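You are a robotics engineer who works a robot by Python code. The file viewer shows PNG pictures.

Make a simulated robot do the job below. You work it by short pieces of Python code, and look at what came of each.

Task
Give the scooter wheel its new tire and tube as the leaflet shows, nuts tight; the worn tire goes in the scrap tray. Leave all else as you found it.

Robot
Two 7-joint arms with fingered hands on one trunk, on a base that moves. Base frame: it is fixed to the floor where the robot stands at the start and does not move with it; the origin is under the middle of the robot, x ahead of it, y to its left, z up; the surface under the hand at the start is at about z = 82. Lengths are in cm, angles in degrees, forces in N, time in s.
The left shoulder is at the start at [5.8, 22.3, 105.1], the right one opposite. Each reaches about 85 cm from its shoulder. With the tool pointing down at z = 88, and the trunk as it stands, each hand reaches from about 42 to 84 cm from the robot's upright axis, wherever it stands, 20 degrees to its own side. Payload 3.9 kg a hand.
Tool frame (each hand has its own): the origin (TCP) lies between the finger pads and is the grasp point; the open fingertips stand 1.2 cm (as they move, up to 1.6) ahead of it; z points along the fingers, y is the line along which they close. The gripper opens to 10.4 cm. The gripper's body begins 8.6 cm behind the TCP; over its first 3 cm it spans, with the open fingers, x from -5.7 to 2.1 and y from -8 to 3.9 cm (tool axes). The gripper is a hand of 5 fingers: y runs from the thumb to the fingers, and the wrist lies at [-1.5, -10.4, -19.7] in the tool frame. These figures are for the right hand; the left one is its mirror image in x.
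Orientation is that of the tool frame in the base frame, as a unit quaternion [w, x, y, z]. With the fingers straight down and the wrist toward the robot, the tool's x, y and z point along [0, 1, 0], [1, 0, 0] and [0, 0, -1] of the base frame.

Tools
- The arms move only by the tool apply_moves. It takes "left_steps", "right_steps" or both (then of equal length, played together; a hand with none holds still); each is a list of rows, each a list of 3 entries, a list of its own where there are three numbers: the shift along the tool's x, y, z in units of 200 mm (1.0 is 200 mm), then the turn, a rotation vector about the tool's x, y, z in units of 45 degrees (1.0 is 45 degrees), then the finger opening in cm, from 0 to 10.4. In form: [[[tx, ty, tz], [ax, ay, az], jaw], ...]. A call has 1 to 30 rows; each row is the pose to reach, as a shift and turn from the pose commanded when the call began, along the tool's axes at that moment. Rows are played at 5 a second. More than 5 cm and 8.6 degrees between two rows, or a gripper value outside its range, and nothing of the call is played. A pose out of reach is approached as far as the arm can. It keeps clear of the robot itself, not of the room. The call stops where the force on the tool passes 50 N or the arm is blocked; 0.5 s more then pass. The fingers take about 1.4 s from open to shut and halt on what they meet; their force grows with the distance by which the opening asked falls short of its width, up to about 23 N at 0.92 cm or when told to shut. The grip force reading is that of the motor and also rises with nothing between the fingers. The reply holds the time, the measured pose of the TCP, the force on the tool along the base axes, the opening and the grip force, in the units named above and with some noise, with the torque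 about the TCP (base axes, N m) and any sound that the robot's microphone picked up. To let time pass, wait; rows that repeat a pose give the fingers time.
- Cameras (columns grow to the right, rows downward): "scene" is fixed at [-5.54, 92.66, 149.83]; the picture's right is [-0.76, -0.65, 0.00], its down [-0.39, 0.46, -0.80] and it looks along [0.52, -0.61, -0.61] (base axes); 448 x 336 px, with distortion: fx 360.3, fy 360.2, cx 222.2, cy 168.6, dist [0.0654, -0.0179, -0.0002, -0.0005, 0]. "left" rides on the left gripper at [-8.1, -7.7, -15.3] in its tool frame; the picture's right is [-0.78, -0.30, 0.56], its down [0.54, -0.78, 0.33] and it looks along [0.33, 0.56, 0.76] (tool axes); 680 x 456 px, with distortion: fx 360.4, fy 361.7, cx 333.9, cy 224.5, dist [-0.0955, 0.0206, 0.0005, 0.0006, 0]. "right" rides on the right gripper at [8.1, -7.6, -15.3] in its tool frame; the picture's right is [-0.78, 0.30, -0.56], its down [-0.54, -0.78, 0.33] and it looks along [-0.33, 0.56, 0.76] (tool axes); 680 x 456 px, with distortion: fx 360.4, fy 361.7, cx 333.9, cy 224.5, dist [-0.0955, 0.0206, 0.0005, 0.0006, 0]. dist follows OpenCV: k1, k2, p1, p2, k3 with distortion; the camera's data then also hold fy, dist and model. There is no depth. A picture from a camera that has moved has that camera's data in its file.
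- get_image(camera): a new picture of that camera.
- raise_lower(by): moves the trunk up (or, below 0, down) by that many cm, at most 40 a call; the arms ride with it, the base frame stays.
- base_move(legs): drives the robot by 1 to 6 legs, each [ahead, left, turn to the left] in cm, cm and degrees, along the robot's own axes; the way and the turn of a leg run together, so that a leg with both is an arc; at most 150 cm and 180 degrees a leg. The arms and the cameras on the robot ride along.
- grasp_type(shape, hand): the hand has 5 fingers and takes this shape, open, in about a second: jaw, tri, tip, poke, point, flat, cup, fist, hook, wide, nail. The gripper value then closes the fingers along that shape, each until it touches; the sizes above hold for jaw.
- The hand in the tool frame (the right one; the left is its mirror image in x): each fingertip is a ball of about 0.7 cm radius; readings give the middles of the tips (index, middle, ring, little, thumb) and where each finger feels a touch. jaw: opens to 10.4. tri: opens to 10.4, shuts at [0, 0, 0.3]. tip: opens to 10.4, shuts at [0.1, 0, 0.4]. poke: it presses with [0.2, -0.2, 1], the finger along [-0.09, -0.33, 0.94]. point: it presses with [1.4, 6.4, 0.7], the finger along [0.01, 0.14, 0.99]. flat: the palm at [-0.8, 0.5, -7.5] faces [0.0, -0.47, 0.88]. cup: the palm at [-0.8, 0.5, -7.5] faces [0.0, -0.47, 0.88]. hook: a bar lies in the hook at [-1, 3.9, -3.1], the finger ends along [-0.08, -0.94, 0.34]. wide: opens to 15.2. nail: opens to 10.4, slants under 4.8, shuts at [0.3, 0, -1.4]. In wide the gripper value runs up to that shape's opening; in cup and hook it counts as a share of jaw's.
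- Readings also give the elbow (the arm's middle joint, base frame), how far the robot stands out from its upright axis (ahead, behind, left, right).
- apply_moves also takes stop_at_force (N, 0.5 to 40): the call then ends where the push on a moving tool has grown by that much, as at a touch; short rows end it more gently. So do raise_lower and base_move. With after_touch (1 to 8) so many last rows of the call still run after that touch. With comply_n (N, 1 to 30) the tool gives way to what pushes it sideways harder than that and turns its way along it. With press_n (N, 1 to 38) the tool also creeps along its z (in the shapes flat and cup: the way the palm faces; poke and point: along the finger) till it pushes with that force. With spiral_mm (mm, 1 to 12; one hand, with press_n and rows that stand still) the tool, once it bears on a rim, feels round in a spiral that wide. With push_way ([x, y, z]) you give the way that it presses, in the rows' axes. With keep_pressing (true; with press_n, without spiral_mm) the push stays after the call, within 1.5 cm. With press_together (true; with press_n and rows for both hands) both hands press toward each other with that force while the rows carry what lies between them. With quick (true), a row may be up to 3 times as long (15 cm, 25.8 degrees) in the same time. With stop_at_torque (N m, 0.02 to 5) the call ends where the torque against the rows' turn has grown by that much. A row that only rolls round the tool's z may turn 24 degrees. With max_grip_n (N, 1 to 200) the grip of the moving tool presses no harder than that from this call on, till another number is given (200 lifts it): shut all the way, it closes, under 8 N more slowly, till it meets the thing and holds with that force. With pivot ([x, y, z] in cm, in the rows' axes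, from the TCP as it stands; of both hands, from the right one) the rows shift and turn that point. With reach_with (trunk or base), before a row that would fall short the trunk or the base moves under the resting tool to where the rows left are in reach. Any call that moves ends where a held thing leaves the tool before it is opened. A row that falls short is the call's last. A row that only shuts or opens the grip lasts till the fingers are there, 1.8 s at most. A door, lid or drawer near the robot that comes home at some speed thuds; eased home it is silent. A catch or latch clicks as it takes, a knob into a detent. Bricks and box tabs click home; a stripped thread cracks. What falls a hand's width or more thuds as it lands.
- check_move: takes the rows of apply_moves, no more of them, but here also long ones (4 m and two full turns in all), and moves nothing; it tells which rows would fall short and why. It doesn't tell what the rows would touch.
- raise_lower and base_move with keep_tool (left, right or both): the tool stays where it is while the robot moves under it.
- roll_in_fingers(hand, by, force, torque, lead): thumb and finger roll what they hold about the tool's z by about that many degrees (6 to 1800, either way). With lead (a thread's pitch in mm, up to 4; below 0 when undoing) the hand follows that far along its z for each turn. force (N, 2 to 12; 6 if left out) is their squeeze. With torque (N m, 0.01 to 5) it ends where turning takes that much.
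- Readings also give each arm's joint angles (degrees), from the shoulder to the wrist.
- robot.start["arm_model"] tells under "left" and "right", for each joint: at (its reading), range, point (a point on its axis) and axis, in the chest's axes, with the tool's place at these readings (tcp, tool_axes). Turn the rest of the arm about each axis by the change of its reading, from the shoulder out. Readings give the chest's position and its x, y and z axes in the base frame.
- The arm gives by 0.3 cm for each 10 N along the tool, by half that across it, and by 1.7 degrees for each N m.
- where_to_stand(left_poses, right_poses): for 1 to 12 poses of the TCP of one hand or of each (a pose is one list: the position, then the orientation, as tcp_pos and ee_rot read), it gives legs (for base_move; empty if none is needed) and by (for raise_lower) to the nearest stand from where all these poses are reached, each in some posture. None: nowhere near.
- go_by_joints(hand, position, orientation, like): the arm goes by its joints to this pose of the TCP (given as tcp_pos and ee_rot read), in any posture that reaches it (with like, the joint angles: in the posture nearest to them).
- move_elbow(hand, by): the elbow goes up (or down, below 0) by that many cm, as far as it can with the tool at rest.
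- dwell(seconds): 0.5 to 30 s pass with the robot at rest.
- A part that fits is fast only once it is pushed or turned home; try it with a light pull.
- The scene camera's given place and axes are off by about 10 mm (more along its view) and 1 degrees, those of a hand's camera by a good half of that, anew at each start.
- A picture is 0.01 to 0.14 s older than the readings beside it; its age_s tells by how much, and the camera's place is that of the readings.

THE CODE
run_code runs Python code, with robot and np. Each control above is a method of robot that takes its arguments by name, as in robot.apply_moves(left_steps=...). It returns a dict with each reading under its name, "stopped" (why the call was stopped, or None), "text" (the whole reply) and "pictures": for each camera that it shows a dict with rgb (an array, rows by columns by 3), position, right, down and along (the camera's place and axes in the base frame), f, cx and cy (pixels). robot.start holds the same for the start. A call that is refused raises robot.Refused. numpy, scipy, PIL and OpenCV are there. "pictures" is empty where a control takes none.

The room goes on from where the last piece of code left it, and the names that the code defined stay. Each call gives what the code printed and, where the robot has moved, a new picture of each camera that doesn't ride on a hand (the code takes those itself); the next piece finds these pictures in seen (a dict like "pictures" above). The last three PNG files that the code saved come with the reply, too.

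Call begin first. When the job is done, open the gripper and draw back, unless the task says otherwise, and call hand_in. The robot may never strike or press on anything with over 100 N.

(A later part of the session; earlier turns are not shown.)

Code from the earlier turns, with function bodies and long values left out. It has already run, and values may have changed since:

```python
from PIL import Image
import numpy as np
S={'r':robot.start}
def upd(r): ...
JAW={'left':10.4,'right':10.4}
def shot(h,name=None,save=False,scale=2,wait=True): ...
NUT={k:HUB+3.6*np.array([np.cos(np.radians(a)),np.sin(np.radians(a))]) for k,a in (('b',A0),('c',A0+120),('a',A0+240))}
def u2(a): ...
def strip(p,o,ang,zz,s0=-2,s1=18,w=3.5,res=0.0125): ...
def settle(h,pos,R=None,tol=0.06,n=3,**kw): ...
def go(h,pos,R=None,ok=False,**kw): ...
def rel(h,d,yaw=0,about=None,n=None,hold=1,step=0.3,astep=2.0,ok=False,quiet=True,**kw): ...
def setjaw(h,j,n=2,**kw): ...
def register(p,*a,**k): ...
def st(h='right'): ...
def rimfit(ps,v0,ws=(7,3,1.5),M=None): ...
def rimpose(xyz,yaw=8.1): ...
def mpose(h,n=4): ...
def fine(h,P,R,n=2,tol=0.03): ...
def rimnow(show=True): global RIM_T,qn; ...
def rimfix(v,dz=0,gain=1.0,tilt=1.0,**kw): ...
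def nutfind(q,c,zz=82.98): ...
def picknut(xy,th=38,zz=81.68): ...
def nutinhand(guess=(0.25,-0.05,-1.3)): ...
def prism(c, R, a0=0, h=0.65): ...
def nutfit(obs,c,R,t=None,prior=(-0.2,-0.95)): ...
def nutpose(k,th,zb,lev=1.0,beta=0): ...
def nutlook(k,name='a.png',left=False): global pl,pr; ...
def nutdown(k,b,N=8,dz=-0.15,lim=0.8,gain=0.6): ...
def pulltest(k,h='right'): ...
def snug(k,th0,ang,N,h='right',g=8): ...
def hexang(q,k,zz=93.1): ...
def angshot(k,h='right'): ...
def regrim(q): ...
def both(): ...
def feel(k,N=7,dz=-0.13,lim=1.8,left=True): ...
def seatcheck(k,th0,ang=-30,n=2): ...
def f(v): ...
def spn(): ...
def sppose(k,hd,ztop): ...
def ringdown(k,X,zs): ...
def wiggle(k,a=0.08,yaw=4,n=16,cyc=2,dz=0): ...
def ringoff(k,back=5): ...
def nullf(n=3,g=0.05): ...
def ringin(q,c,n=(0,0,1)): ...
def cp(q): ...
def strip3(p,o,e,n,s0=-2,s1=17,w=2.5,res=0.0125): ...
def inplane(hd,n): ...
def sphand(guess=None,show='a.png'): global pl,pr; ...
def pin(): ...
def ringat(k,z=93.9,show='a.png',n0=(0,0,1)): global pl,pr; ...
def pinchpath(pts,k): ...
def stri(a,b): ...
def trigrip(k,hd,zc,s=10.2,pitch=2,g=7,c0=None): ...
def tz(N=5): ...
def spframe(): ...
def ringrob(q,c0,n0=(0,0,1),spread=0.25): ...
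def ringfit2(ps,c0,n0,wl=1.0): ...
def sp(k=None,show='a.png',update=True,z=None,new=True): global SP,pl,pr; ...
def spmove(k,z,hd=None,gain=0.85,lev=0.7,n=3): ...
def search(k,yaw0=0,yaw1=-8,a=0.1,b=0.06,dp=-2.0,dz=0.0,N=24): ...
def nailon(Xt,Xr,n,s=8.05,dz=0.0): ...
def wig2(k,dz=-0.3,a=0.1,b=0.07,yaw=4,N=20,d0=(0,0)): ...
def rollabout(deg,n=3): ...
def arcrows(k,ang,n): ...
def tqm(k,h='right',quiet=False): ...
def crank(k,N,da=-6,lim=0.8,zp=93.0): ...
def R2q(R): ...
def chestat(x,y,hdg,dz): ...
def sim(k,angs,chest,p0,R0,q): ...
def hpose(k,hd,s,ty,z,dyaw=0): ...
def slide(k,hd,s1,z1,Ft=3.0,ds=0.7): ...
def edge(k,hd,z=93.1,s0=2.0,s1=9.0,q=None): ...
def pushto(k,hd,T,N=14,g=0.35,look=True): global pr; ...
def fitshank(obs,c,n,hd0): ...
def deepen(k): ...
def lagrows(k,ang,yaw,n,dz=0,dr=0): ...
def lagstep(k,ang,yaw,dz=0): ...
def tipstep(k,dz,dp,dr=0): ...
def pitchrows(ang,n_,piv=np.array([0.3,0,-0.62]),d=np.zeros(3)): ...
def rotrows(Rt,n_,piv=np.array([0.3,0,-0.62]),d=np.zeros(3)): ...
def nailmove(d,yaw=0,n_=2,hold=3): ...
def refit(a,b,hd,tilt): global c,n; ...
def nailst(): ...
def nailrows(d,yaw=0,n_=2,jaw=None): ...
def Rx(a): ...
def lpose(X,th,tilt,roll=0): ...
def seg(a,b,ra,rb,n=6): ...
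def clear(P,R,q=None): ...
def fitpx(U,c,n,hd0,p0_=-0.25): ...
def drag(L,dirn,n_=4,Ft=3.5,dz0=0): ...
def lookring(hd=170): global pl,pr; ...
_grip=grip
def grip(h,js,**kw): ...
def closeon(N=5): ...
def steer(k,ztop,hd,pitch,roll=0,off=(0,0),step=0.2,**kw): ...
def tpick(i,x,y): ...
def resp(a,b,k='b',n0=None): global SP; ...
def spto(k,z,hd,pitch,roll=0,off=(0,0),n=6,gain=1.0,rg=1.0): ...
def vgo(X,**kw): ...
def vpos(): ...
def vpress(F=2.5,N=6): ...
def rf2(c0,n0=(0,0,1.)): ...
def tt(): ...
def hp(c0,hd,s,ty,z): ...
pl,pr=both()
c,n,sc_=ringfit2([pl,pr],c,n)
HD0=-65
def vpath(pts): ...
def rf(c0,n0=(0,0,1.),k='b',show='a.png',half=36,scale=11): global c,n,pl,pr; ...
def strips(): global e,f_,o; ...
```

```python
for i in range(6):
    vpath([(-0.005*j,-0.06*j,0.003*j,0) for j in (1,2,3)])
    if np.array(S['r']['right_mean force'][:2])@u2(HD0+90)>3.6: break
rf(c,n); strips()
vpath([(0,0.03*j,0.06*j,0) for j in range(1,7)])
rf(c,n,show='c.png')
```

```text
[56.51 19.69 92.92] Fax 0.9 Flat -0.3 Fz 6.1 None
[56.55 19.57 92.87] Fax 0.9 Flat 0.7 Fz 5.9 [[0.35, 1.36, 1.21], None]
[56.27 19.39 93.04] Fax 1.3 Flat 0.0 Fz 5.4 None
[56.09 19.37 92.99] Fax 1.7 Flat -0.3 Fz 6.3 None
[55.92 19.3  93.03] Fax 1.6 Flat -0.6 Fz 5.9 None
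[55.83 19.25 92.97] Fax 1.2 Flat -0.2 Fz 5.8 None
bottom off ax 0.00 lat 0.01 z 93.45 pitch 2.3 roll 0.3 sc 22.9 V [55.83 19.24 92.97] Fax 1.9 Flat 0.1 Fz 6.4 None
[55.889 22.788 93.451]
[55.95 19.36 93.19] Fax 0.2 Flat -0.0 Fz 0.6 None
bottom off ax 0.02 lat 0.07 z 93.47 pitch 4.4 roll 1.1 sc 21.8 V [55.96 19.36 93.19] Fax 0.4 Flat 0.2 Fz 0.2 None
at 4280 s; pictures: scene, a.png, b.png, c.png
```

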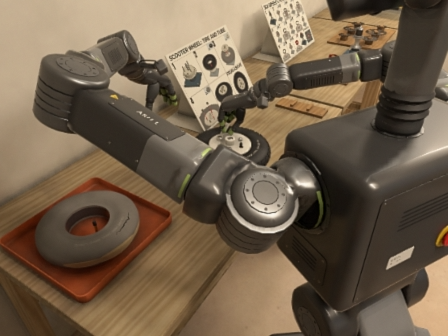

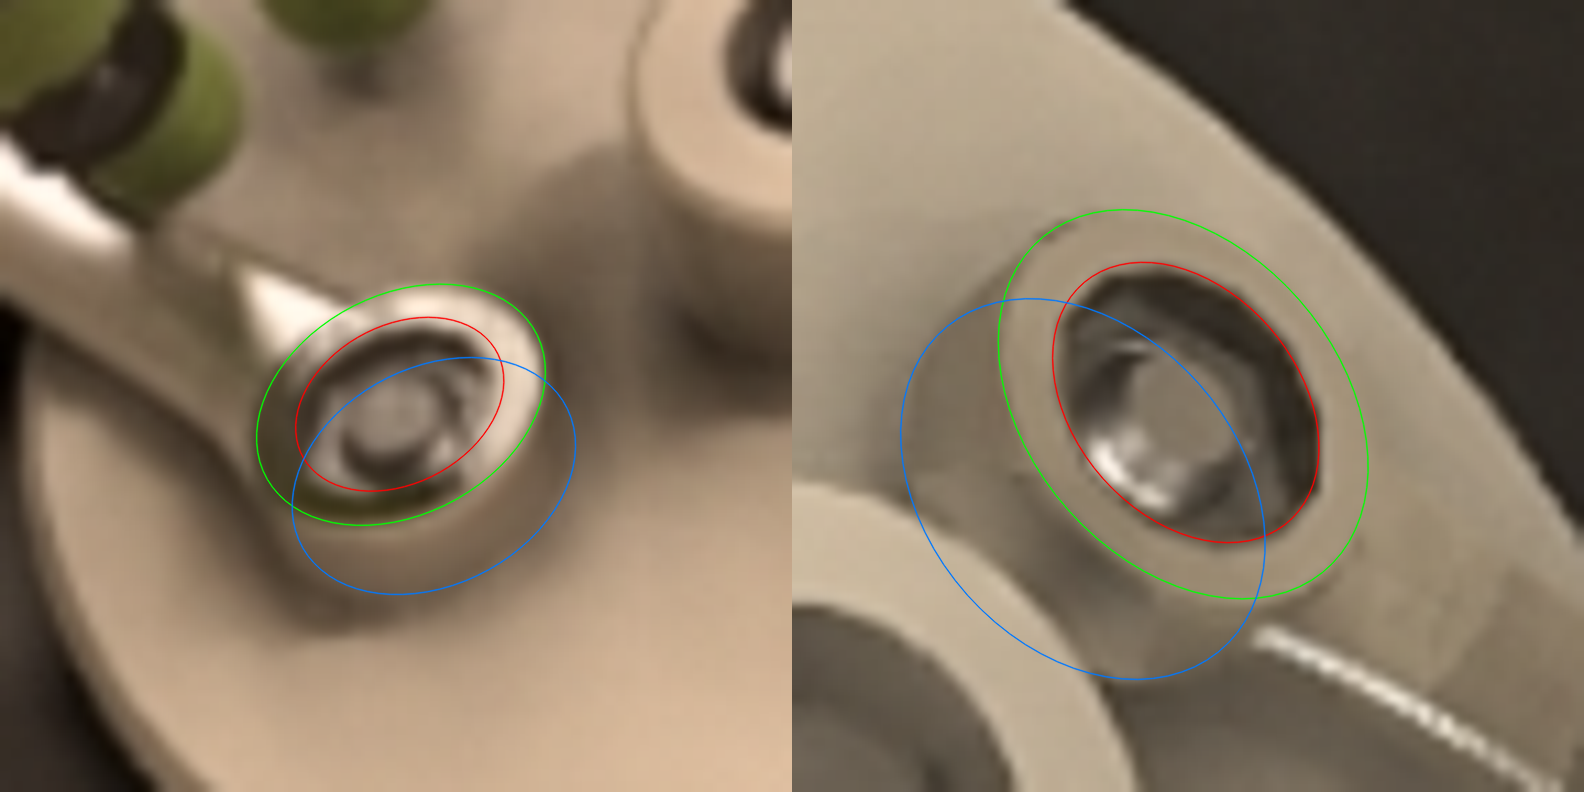

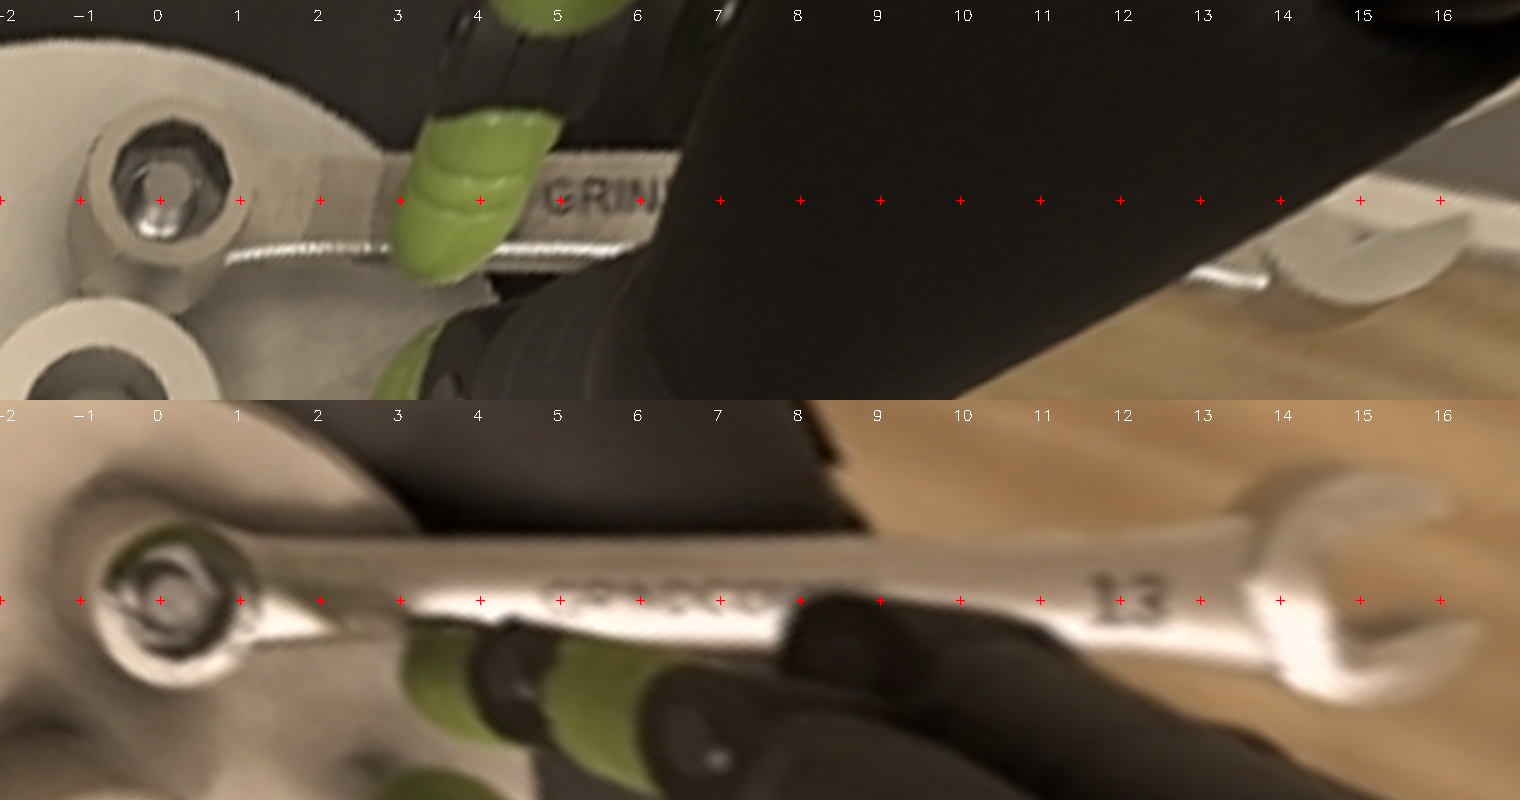

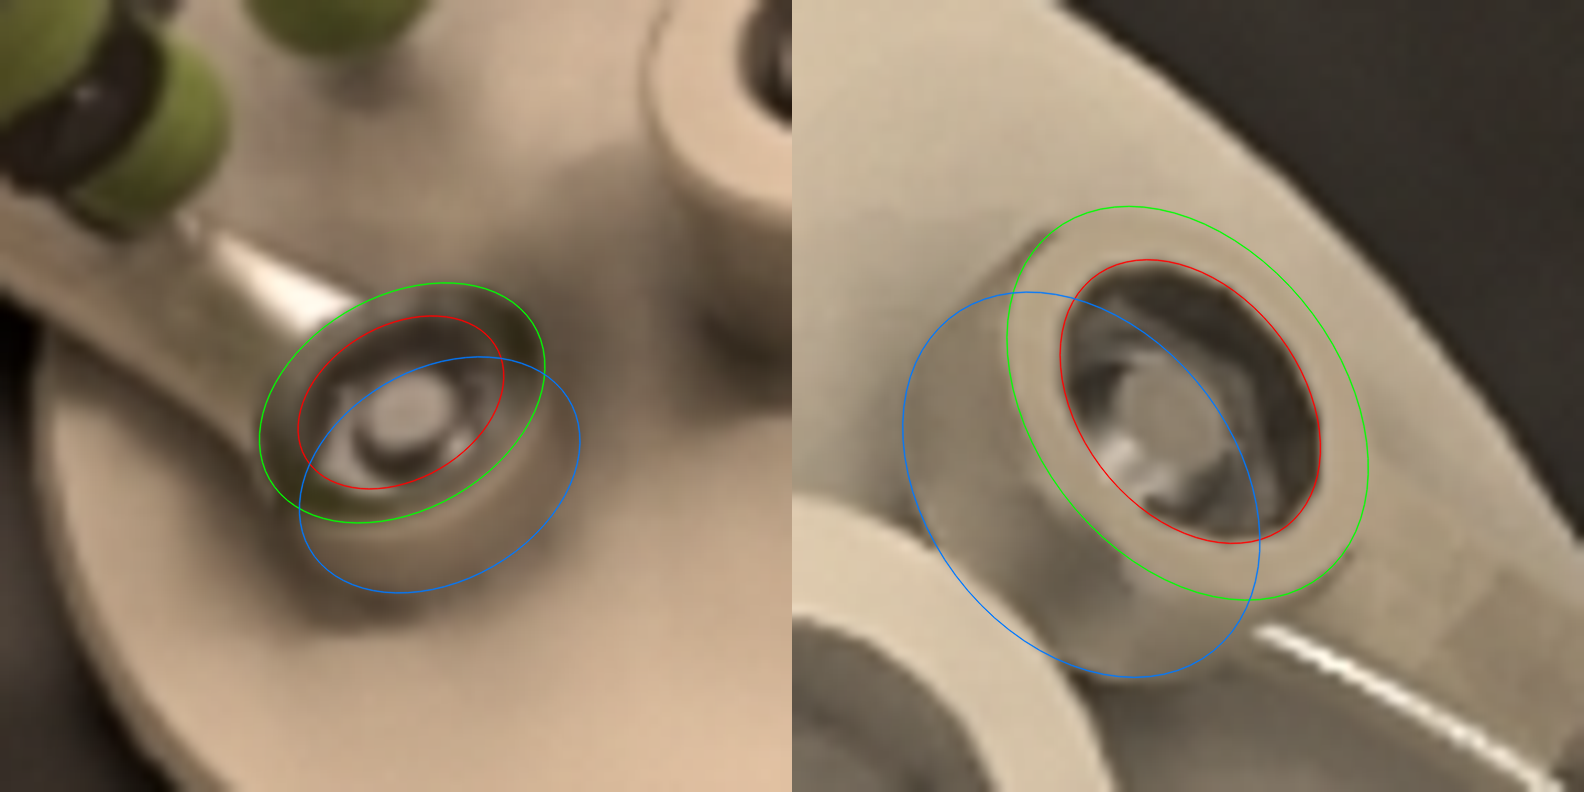

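```python
vpath([(0,0.08*j,0.04*j,0) for j in range(1,6)])
rf(c,n)
if c[2]<93.7:
    vpath([(0,0,0.08*j,0) for j in range(1,6)])
    rf(c,n)
```

```text
[56.32 19.5  93.18] Fax 0.2 Flat -0.2 Fz 0.3 None
bottom off ax 0.03 lat 0.05 z 93.45 pitch 4.4 roll 1.7 sc 22.0 V [56.31 19.51 93.17] Fax 0.3 Flat 0.1 Fz -0.1 None
[56.42 19.54 93.78] Fax 0.3 Flat -0.1 Fz -0.3 None
bottom off ax 0.02 lat 0.06 z 93.48 pitch 4.5 roll 2.3 sc 22.2 V [56.39 19.53 93.75] Fax 0.1 Flat 0.0 Fz 0.1 None
at 4291 s; pictures: scene, a.png
```

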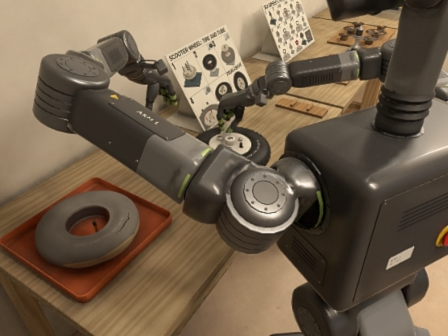

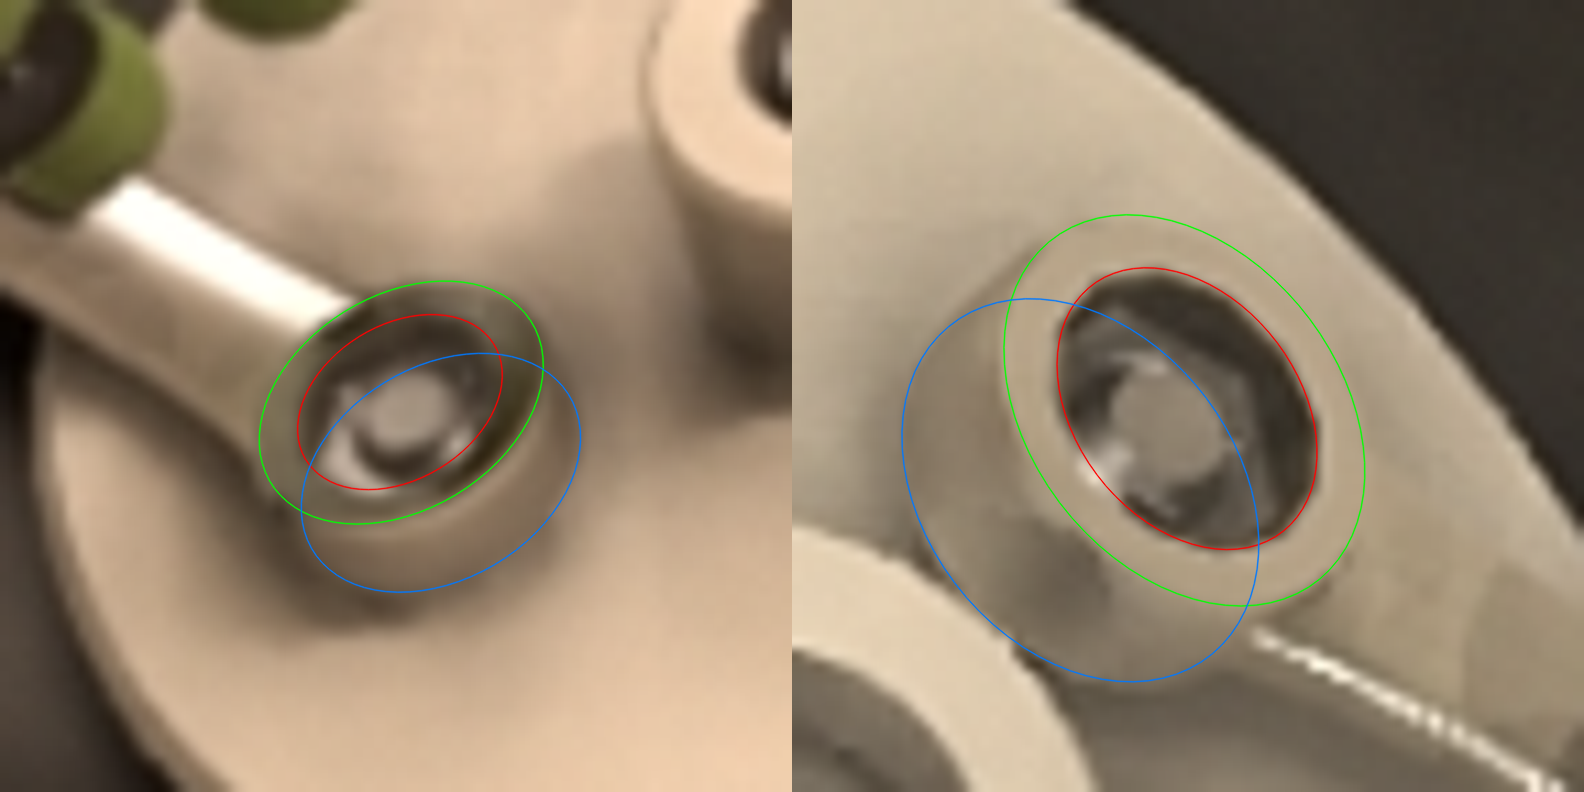

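```python
rel('right',[0,0,3.0],step=0.5,hold=1)
r=upd(robot.grasp_type(shape='nail',hand='right')); JAW['right']=10.4; setjaw('right',2.4,n=3)
P,R=hpose('b',-64.7,8.05,-0.12,94.5); go('right',P,R,step=0.8,astep=3,quiet=True,hold=1)
P[2]=92.4; go('right',P,R,step=0.4,quiet=True,hold=1); settle('right',P,R,tol=0.07,n=2)
rel('right',[0,0,-0.65],step=0.1,hold=3)
for i in range(6):
    if S['r']['right_mean force'][2]>1.0: break
    rel('right',[0,0,-0.07],n=1,hold=3)
st(); print(S['r'].get('right_touch'))
rf(c,(0,0,1.)); strips(); print(edge('b',-65))
```

```text
[59.57 15.37 91.7 ] F [-0.33, 0.07, 1.4] Ttool [ 0.04 -0.02  0.02] w 2.52 gf 0.1 tipz [-1.41, -4.62, -5.49, -6.18, -1.52]
[None, None, None, None, [0.16, -1.96, -0.79]]
bottom off ax 0.07 lat 0.03 z 93.49 pitch 2.4 roll 0.6 sc 21.4 V [59.53 15.46 90.77] Fax -0.2 Flat 0.0 Fz 1.9 [None, None, None, None, [0.18, -2.0, -0.64]]
[55.943 22.74  93.486]
-66.80000000000003
at 4314 s; pictures: scene, a.png, b.png
```

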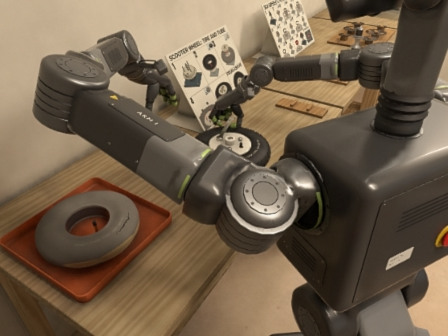

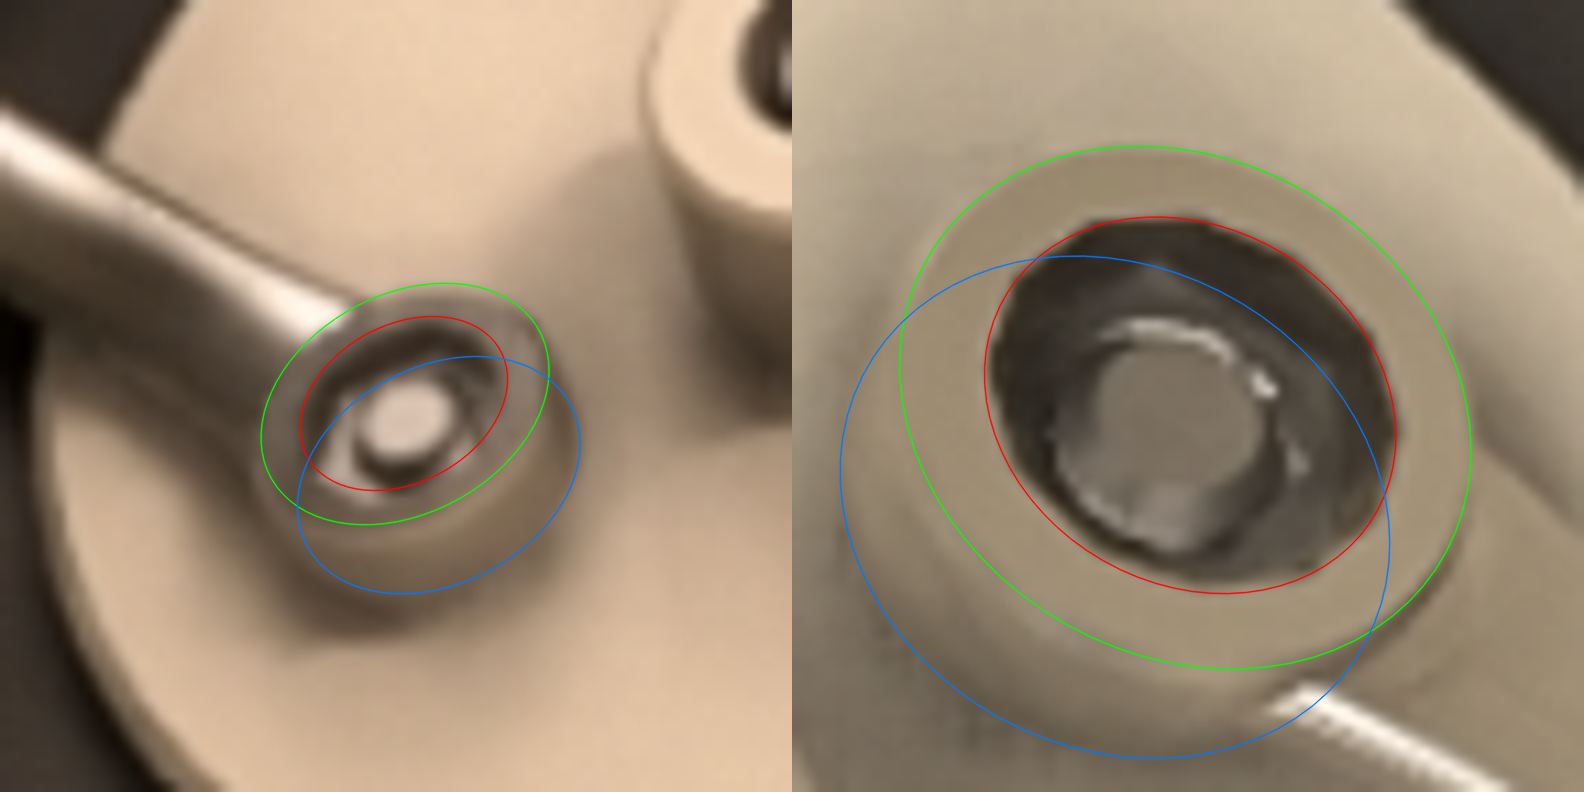

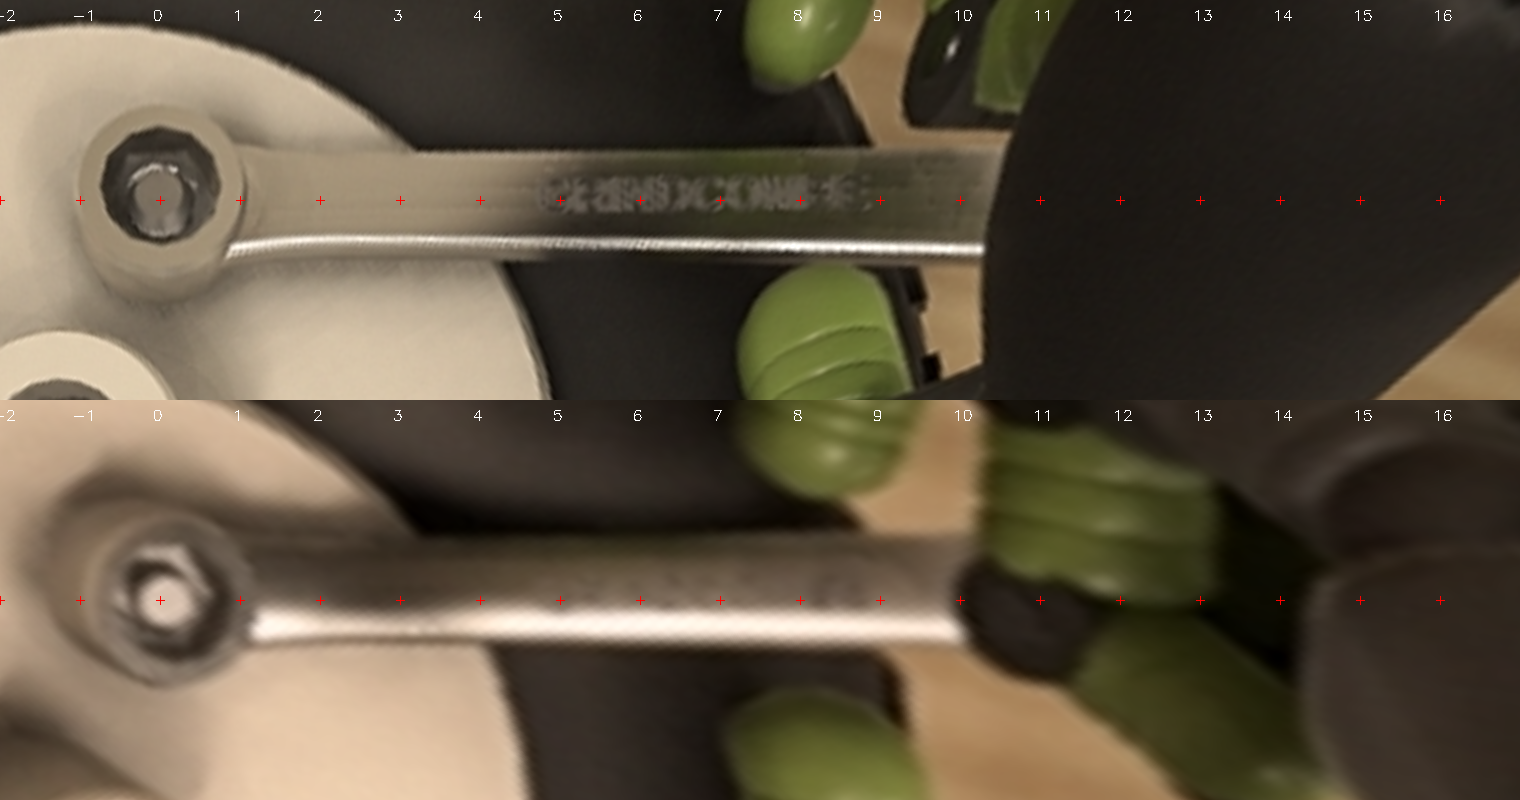

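```python
rel('right',[0,0,-0.1],n=1,hold=3)
r=_grip('right',[0,0,0,0],max_grip_n=5); r=upd(robot.dwell(seconds=0.5)); tt()
rel('right',[0,0,0.18],n=2,hold=3); tt()
tc=S['r'].get('right_touch')
if tc and tc[0] and tc[4] and S['r']['right_gripper_width']>0.65:
    r=grip('right',[0,0,0],max_grip_n=10); r=upd(robot.dwell(seconds=0.5))
    t=crank('b',5,da=-2.5,lim=0.8,zp=92.8)
rf(c,(0,0,1.)); print(edge('b',-72))
```

```text
right t 4318.6 pos [59.61, 15.36, 91.73] q [0.002, 0.536, 0.844, 0.0] F [2.7, -0.8, 3.8] T [0.03, 0.0, -0.02] w 0.93 gf 5.3 stop None
   >> left_mean force: [0.02, 0.09, -0.04]
   >> right_mean force: [1.18, -0.56, 3.86]
   >> right_touch: [[0.33, 0.52, -0.81], -, -, -, [0.22, -0.83, -0.94]]
   >> right joints allow a turn about the tool's z of: [130.0, -50.0]
   tips [[0.4, 1.09, -1.44], [-0.76, -0.39, -5.24], [-2.53, -0.74, -6.01], [-3.61, -0.83, -6.71], [0.31, -1.33, -1.67]]
[59.6  15.36 91.73] [2.33, -0.65, 3.68] w 0.91 [[0.31, 0.56, -0.84], [0.2, -0.76, -1.01]]
[59.6  15.45 91.73] [1.33, -0.15, 1.39] w 0.91 [[0.21, 0.5, -0.93], [0.22, -0.77, -1.04]]
right t 4322.0 pos [59.61, 15.44, 91.75] q [0.002, 0.536, 0.844, -0.001] F [1.2, -0.1, 1.8] T [0.04, 0.0, 0.0] w 0.81 gf 4.5 stop None
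   >> left_mean force: [0.21, -0.12, 0.18]
   >> right_mean force: [0.83, -0.15, 1.75]
   >> right_touch: [[0.23, 0.51, -0.81], -, -, -, [0.19, -0.82, -0.86]]
   >> right joints allow a turn about the tool's z of: [130.0, -50.0]
   tips [[0.45, 1.02, -1.37], [-0.77, -0.36, -5.41], [-2.52, -0.6, -6.31], [-3.7, -0.63, -6.78], [0.21, -1.49, -1.5]]
hd -63.1 tq 0.06 Fr 0.7 Fz 2.2 Tz 0.01 pin 92.66 w 0.81 gf 5.0 [-0.79, -0.9] []
hd -65.4 tq 0.24 Fr 2.1 Fz 0.9 Tz 0.00 pin 92.62 w 0.8 gf 4.8 [-0.87, -0.91] []
hd -67.3 tq 0.50 Fr 0.6 Fz 0.6 Tz -0.04 pin 92.63 w 0.77 gf 9.5 [-0.73, -0.83] []
hd -69.8 tq 0.66 Fr 2.0 Fz 1.2 Tz -0.07 pin 92.84 w 0.78 gf 10.0 [-0.67, -0.87] []
hd -70.9 tq 0.81 Fr 0.5 Fz 1.4 Tz -0.03 pin 92.81 w 0.81 gf 9.6 [-0.75, -0.75] []
bottom off ax 0.08 lat 0.01 z 93.68 pitch 0.7 roll -0.2 sc 20.5 V [58.57 15.05 90.93] Fax 1.5 Flat 9.7 Fz 0.7 [[0.21, 0.73, -0.67], None, None, None, [-0.02, -0.63, -0.79]]
-74.00000000000003
at 4331 s; pictures: scene, a.png
```

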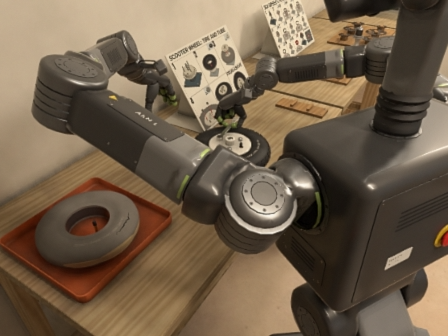

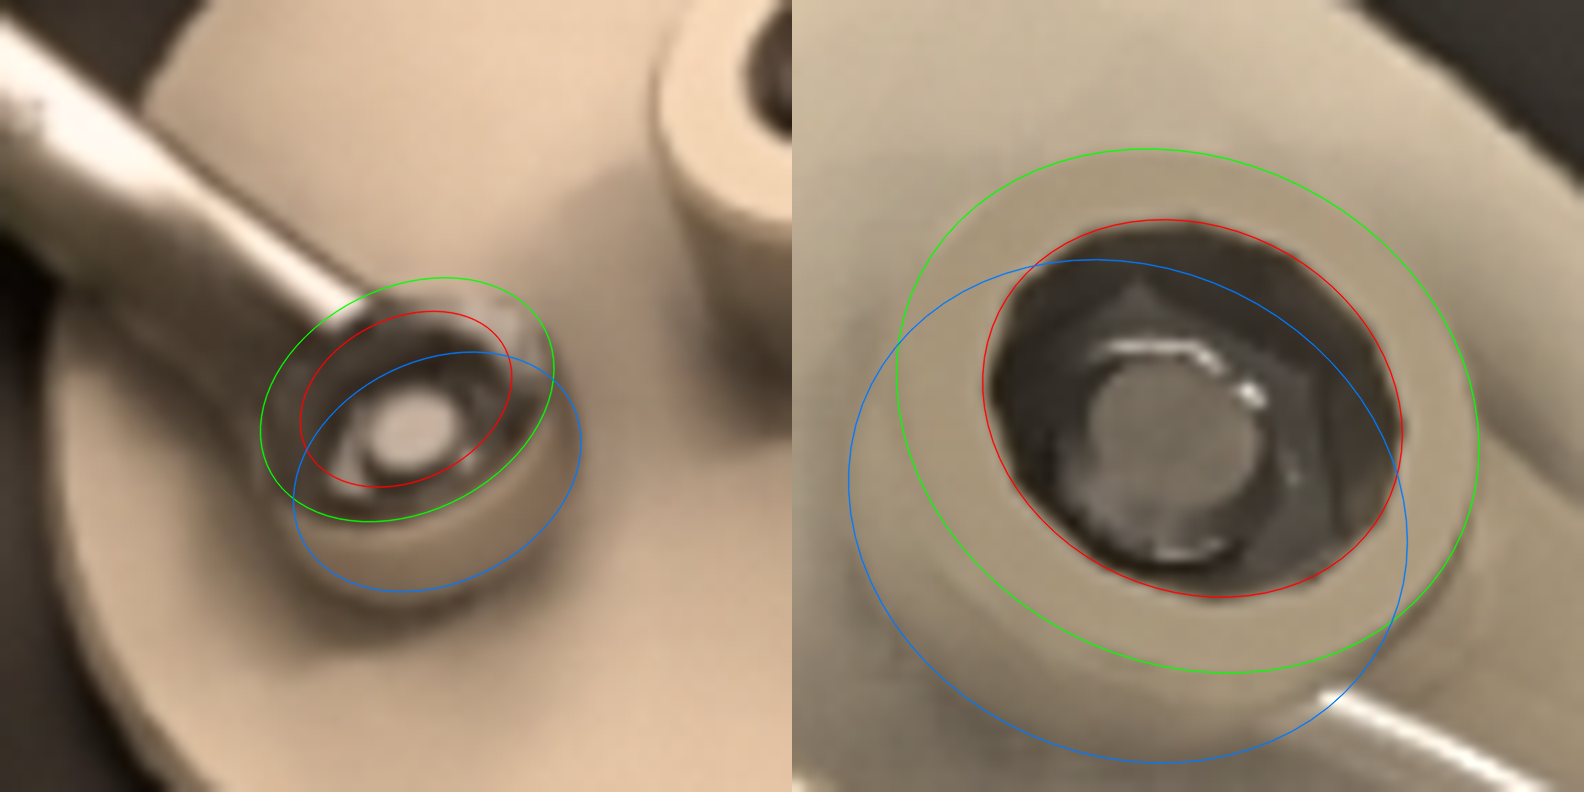

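```python
def nutang(q):
    return hexang(q,'b')
ims=[strip(pr,NUT['b'],-72,93.1,s0=-1.5,s1=9,w=1.5,res=0.007)]
for i in range(6):
    t=lagstep('b',-1.1,0,dz=-0.02)
    pr=shot('right',wait=False); register(pr); print('   ',edge('b',-72))
    if t>1.1 or S['r']['right_gripper_width']<0.5: break
ims.append(strip(pr,NUT['b'],-72,93.1,s0=-1.5,s1=9,w=1.5,res=0.007))
Image.fromarray(np.vstack(ims)).save('b.png')
rf(c,(0,0,1.))
```

```text
hd -72.4 tq 0.66 Fr -0.4 Fz 1.8 Tz -0.01 pin 92.85 w 0.81 gf 10.0 [-0.82, -0.83] []
    -74.80000000000001
hd -73.1 tq 0.73 Fr -0.5 Fz 1.6 Tz 0.05 pin 92.76 w 0.81 gf 9.7 [-0.71, -0.74] []
    -75.70000000000002
hd -74.8 tq 0.78 Fr -1.6 Fz 2.0 Tz -0.02 pin 92.82 w 0.8 gf 10.1 [-0.84, -0.76] []
    -76.80000000000001
hd -75.6 tq 0.87 Fr 1.1 Fz 1.9 Tz -0.08 pin 92.75 w 0.83 gf 10.2 [-0.74, -0.84] []
    -77.7
hd -76.2 tq 0.77 Fr 0.6 Fz 1.7 Tz -0.04 pin 92.71 w 0.84 gf 9.9 [-0.77, -0.87] []
    -79.6
hd -77.8 tq 0.81 Fr 0.6 Fz 1.8 Tz -0.11 pin 92.74 w 0.88 gf 10.1 [-0.78, -0.96] []
    -79.9
bottom off ax 0.07 lat 0.00 z 93.68 pitch 1.9 roll -0.1 sc 21.3 V [57.58 14.77 90.84] Fax 2.2 Flat 8.7 Fz 2.0 [[0.28, 0.6, -0.84], None, None, None, [0.16, -0.69, -0.85]]
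at 4348 s; pictures: scene, b.png, a.png
```

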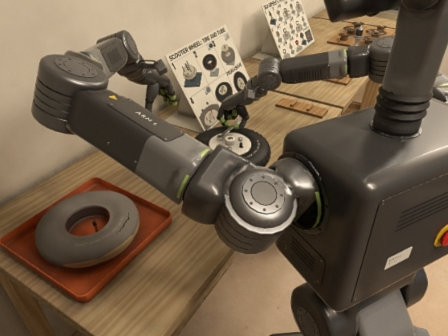

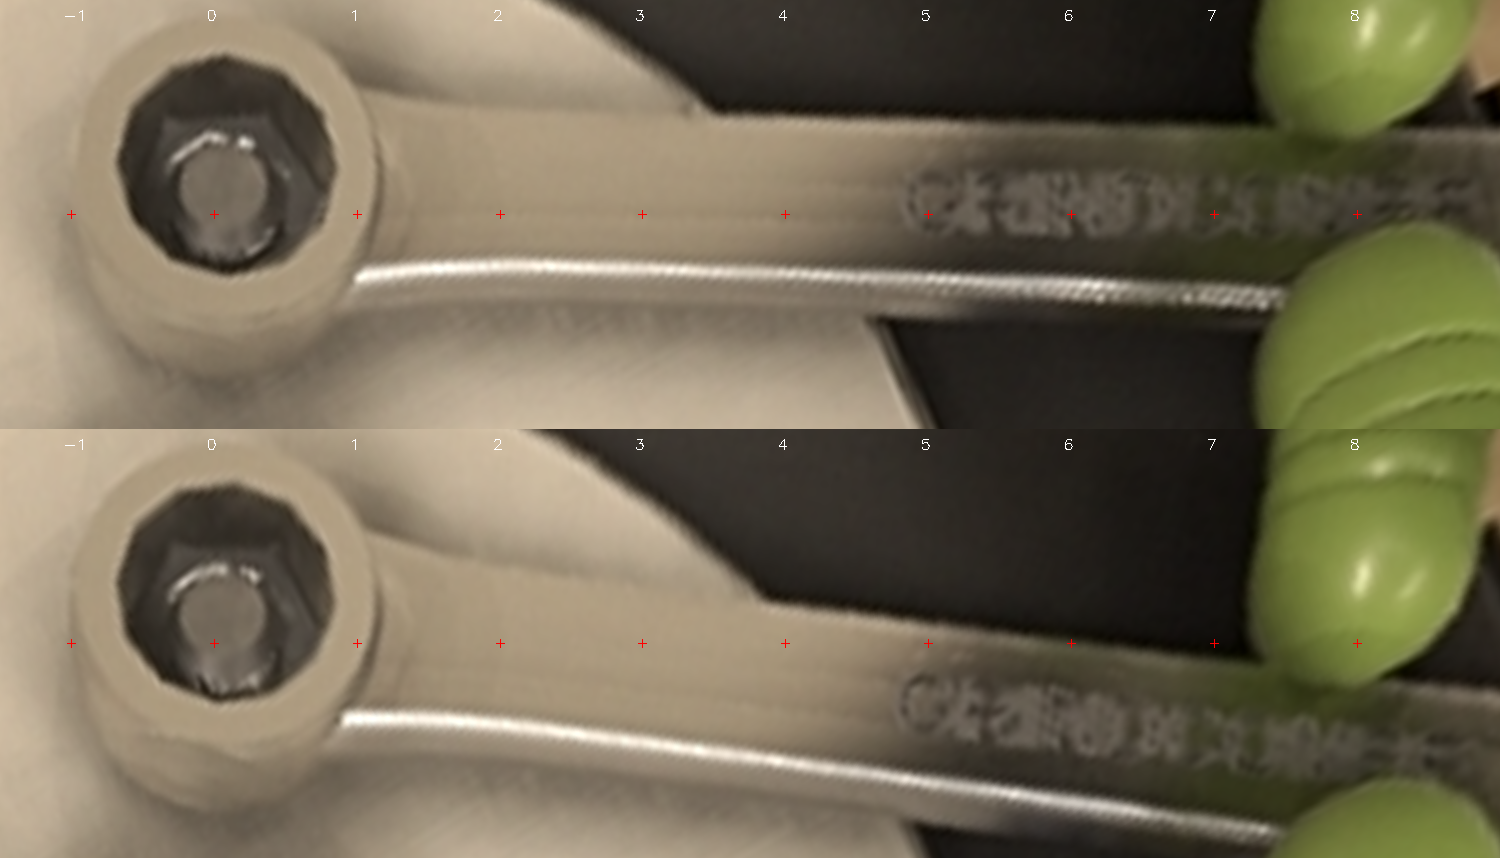

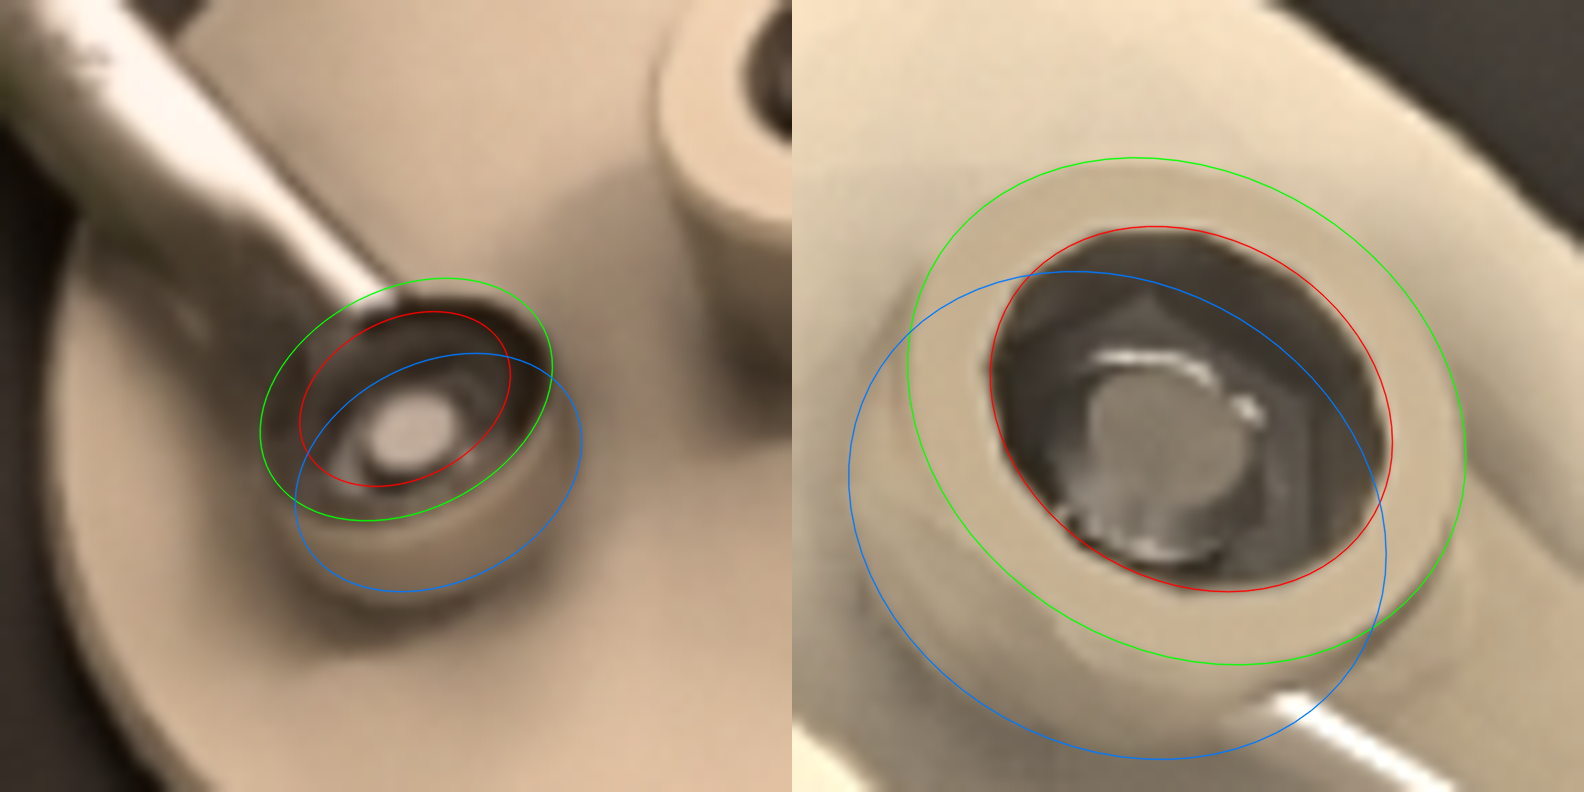

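```python
rel('right',[0,0,0.03],yaw=-5,about=pin(),n=3,hold=3); tqm('b')
for i in range(7):
    t,Fr,e=tqm('b',quiet=True)
    rel('right',np.r_[e*np.clip(Fr*0.04,-.1,.1)*(abs(Fr)>0.8),np.clip((92.85-pin()[2])*0.4,-.04,.04)],yaw=-2.2,about=NUT['b'],astep=1.2,hold=3); t=tqm('b')[0]
    hh=np.degrees(np.arctan2(*(pin()[:2]-NUT['b'])[::-1]))
    pr=shot('right',wait=False); register(pr); print('   ',round(edge('b',hh-2),1))
    if t>1.1 or S['r']['right_gripper_width']<0.5: break
rf(c,(0,0,1.))
```

```text
hd -78.3 tq 0.69 Fr -0.9 Fz 1.6 Tz 0.04 pin 92.67 w 0.87 gf 9.7 [-0.81, -0.91] []
hd -80.4 tq 0.73 Fr -1.4 Fz 2.0 Tz 0.03 pin 92.78 w 0.87 gf 9.6 [-0.84, -0.9] []
    -82.6
hd -81.2 tq 0.69 Fr 0.2 Fz 1.4 Tz 0.03 pin 92.81 w 0.86 gf 10.0 [-0.75, -0.77] []
    -84.7
hd -85.1 tq 0.73 Fr -0.9 Fz 1.6 Tz 0.07 pin 92.90 w 0.86 gf 9.6 [-0.82, -0.8] []
    -86.9
hd -87.0 tq 0.73 Fr -0.8 Fz 1.9 Tz 0.01 pin 92.94 w 0.83 gf 9.6 [-0.65, -0.8] []
    -88.5
hd -89.3 tq 0.82 Fr -1.4 Fz 2.1 Tz 0.06 pin 92.87 w 0.83 gf 10.3 [-0.69, -0.74] []
    -90.5
hd -91.8 tq 0.75 Fr -1.4 Fz 2.9 Tz 0.03 pin 92.90 w 0.83 gf 9.5 [-0.75, -0.78] []
    -92.7
hd -93.8 tq 0.75 Fr -1.2 Fz 2.3 Tz 0.03 pin 92.88 w 0.83 gf 10.1 [-0.7, -0.86] []
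    -95.0
bottom off ax 0.01 lat 0.06 z 93.64 pitch 5.0 roll -2.0 sc 20.4 V [55.34 14.62 90.96] Fax 3.4 Flat 8.8 Fz 2.6 [[0.0, 0.72, -0.74], None, None, None, [0.0, -0.67, -0.81]]
at 4368 s; pictures: scene, a.png
```

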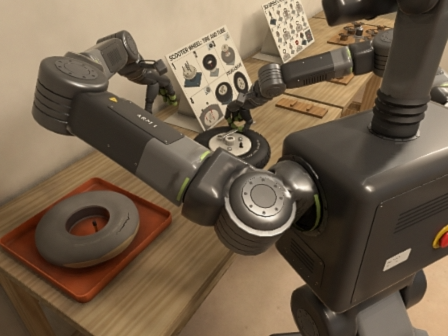

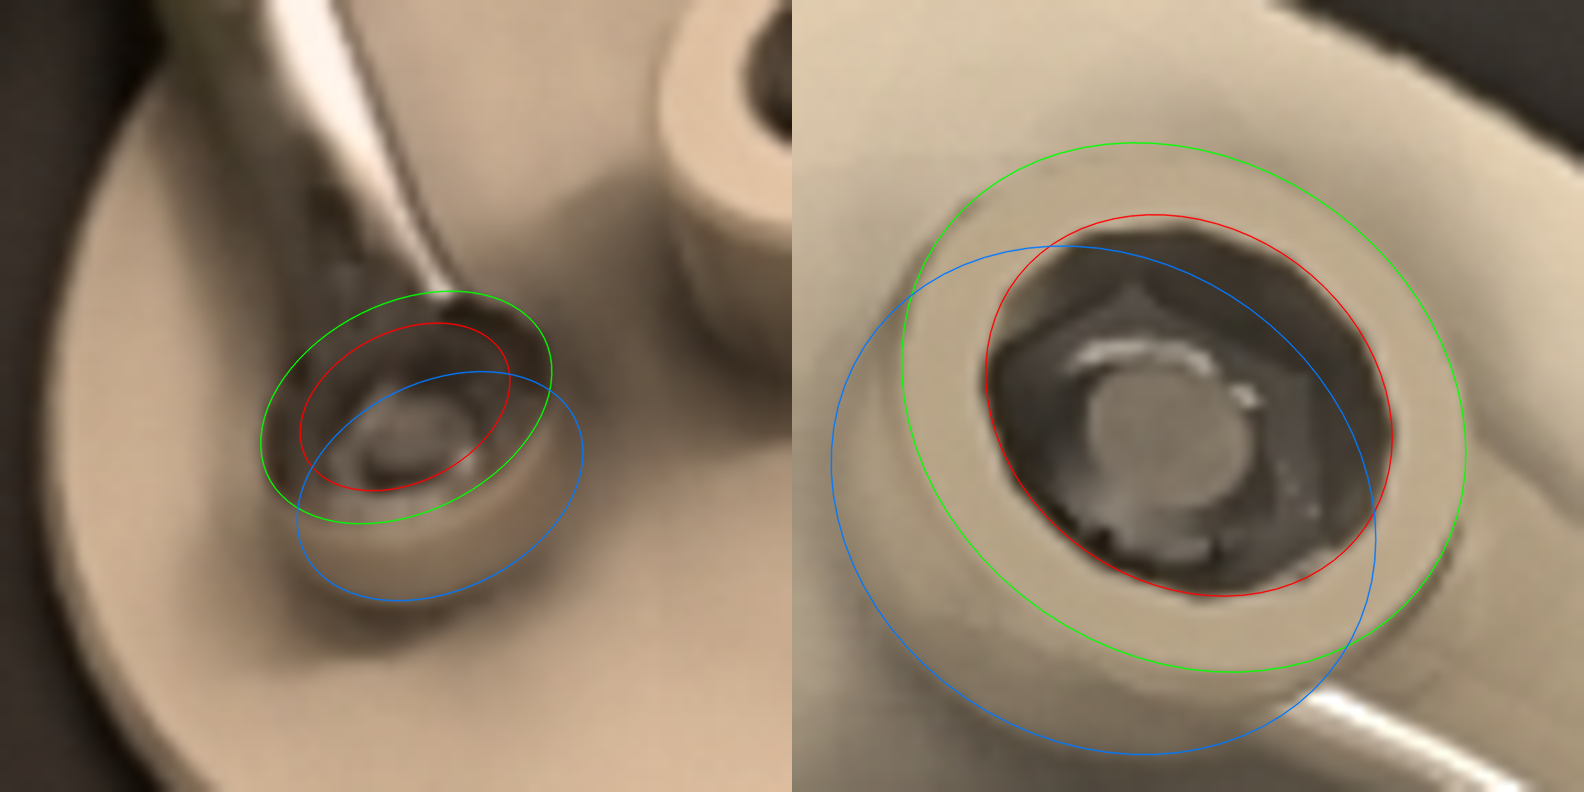

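```python
for i in range(6):
    t,Fr,e=tqm('b',quiet=True)
    r=rel('right',np.r_[e*np.clip(Fr*0.04,-.12,.12)*(abs(Fr)>0.8),np.clip((92.95-pin()[2])*0.4,-.04,.04)],yaw=-2.2,about=NUT['b'],astep=1.2,hold=3); t=tqm('b')[0]
    hh=np.degrees(np.arctan2(*(pin()[:2]-NUT['b'])[::-1]))
    pr=shot('right',wait=False); register(pr); print('   ',round(edge('b',hh-2),1))
    if t>1.1 or S['r']['right_gripper_width']<0.5: break
print([k for k in r.keys()])
rf(c,(0,0,1.))
```

```text
hd -95.5 tq 0.85 Fr 0.7 Fz 2.8 Tz 0.04 pin 92.77 w 0.87 gf 10.3 [-0.76, -0.83] []
    -97.3
hd -97.4 tq 0.83 Fr -0.9 Fz 1.5 Tz -0.01 pin 92.96 w 0.87 gf 10.1 [-0.82, -0.8] []
    -99.2
hd -99.8 tq 0.93 Fr 1.1 Fz 1.8 Tz -0.06 pin 92.93 w 0.87 gf 9.2 [-0.8, -0.75] []
    -101.1
hd -101.2 tq 1.05 Fr 0.4 Fz 2.2 Tz -0.01 pin 92.90 w 0.87 gf 10.0 [-0.76, -0.79] []
    -102.2
hd -104.8 tq 0.93 Fr -0.7 Fz 1.3 Tz 0.02 pin 93.00 w 0.87 gf 10.2 [-0.82, -0.8] []
    -105.0
hd -105.9 tq 1.18 Fr -1.4 Fz 2.4 Tz 0.00 pin 92.84 w 0.88 gf 10.2 [-0.72, -0.75] []
    -106.2
['stopped', 'text', 'time', 'left_tcp_pos', 'left_ee_rot', 'left_wrist_force', 'left_mean force', 'left_wrist_torque', 'left_gripper_width', 'left_gripper_force', 'left_shape', 'left_fingertips', 'left_joint angles', 'left_elbow', 'right_tcp_pos', 'right_ee_rot', 'right_wrist_force', 'right_mean force', 'right_wrist_torque', 'right_gripper_width', 'right_gripper_force', 'right_shape', 'right_fingertips', 'right_touch', 'right_joint angles', 'right_elbow', "right joints allow a turn about the tool's z of", 'trunk travel left (down, up)', 'robot x, y, heading', 'stands out', 'chest position', 'chest axes', 'pictures']
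bottom off ax 0.10 lat 0.07 z 93.53 pitch 0.3 roll -0.7 sc 22.9 V [53.61 14.82 90.95] Fax 7.5 Flat 10.7 Fz 2.2 [[0.16, 0.67, -0.73], None, None, None, [0.09, -0.62, -0.8]]
at 4386 s; pictures: scene, a.png
```

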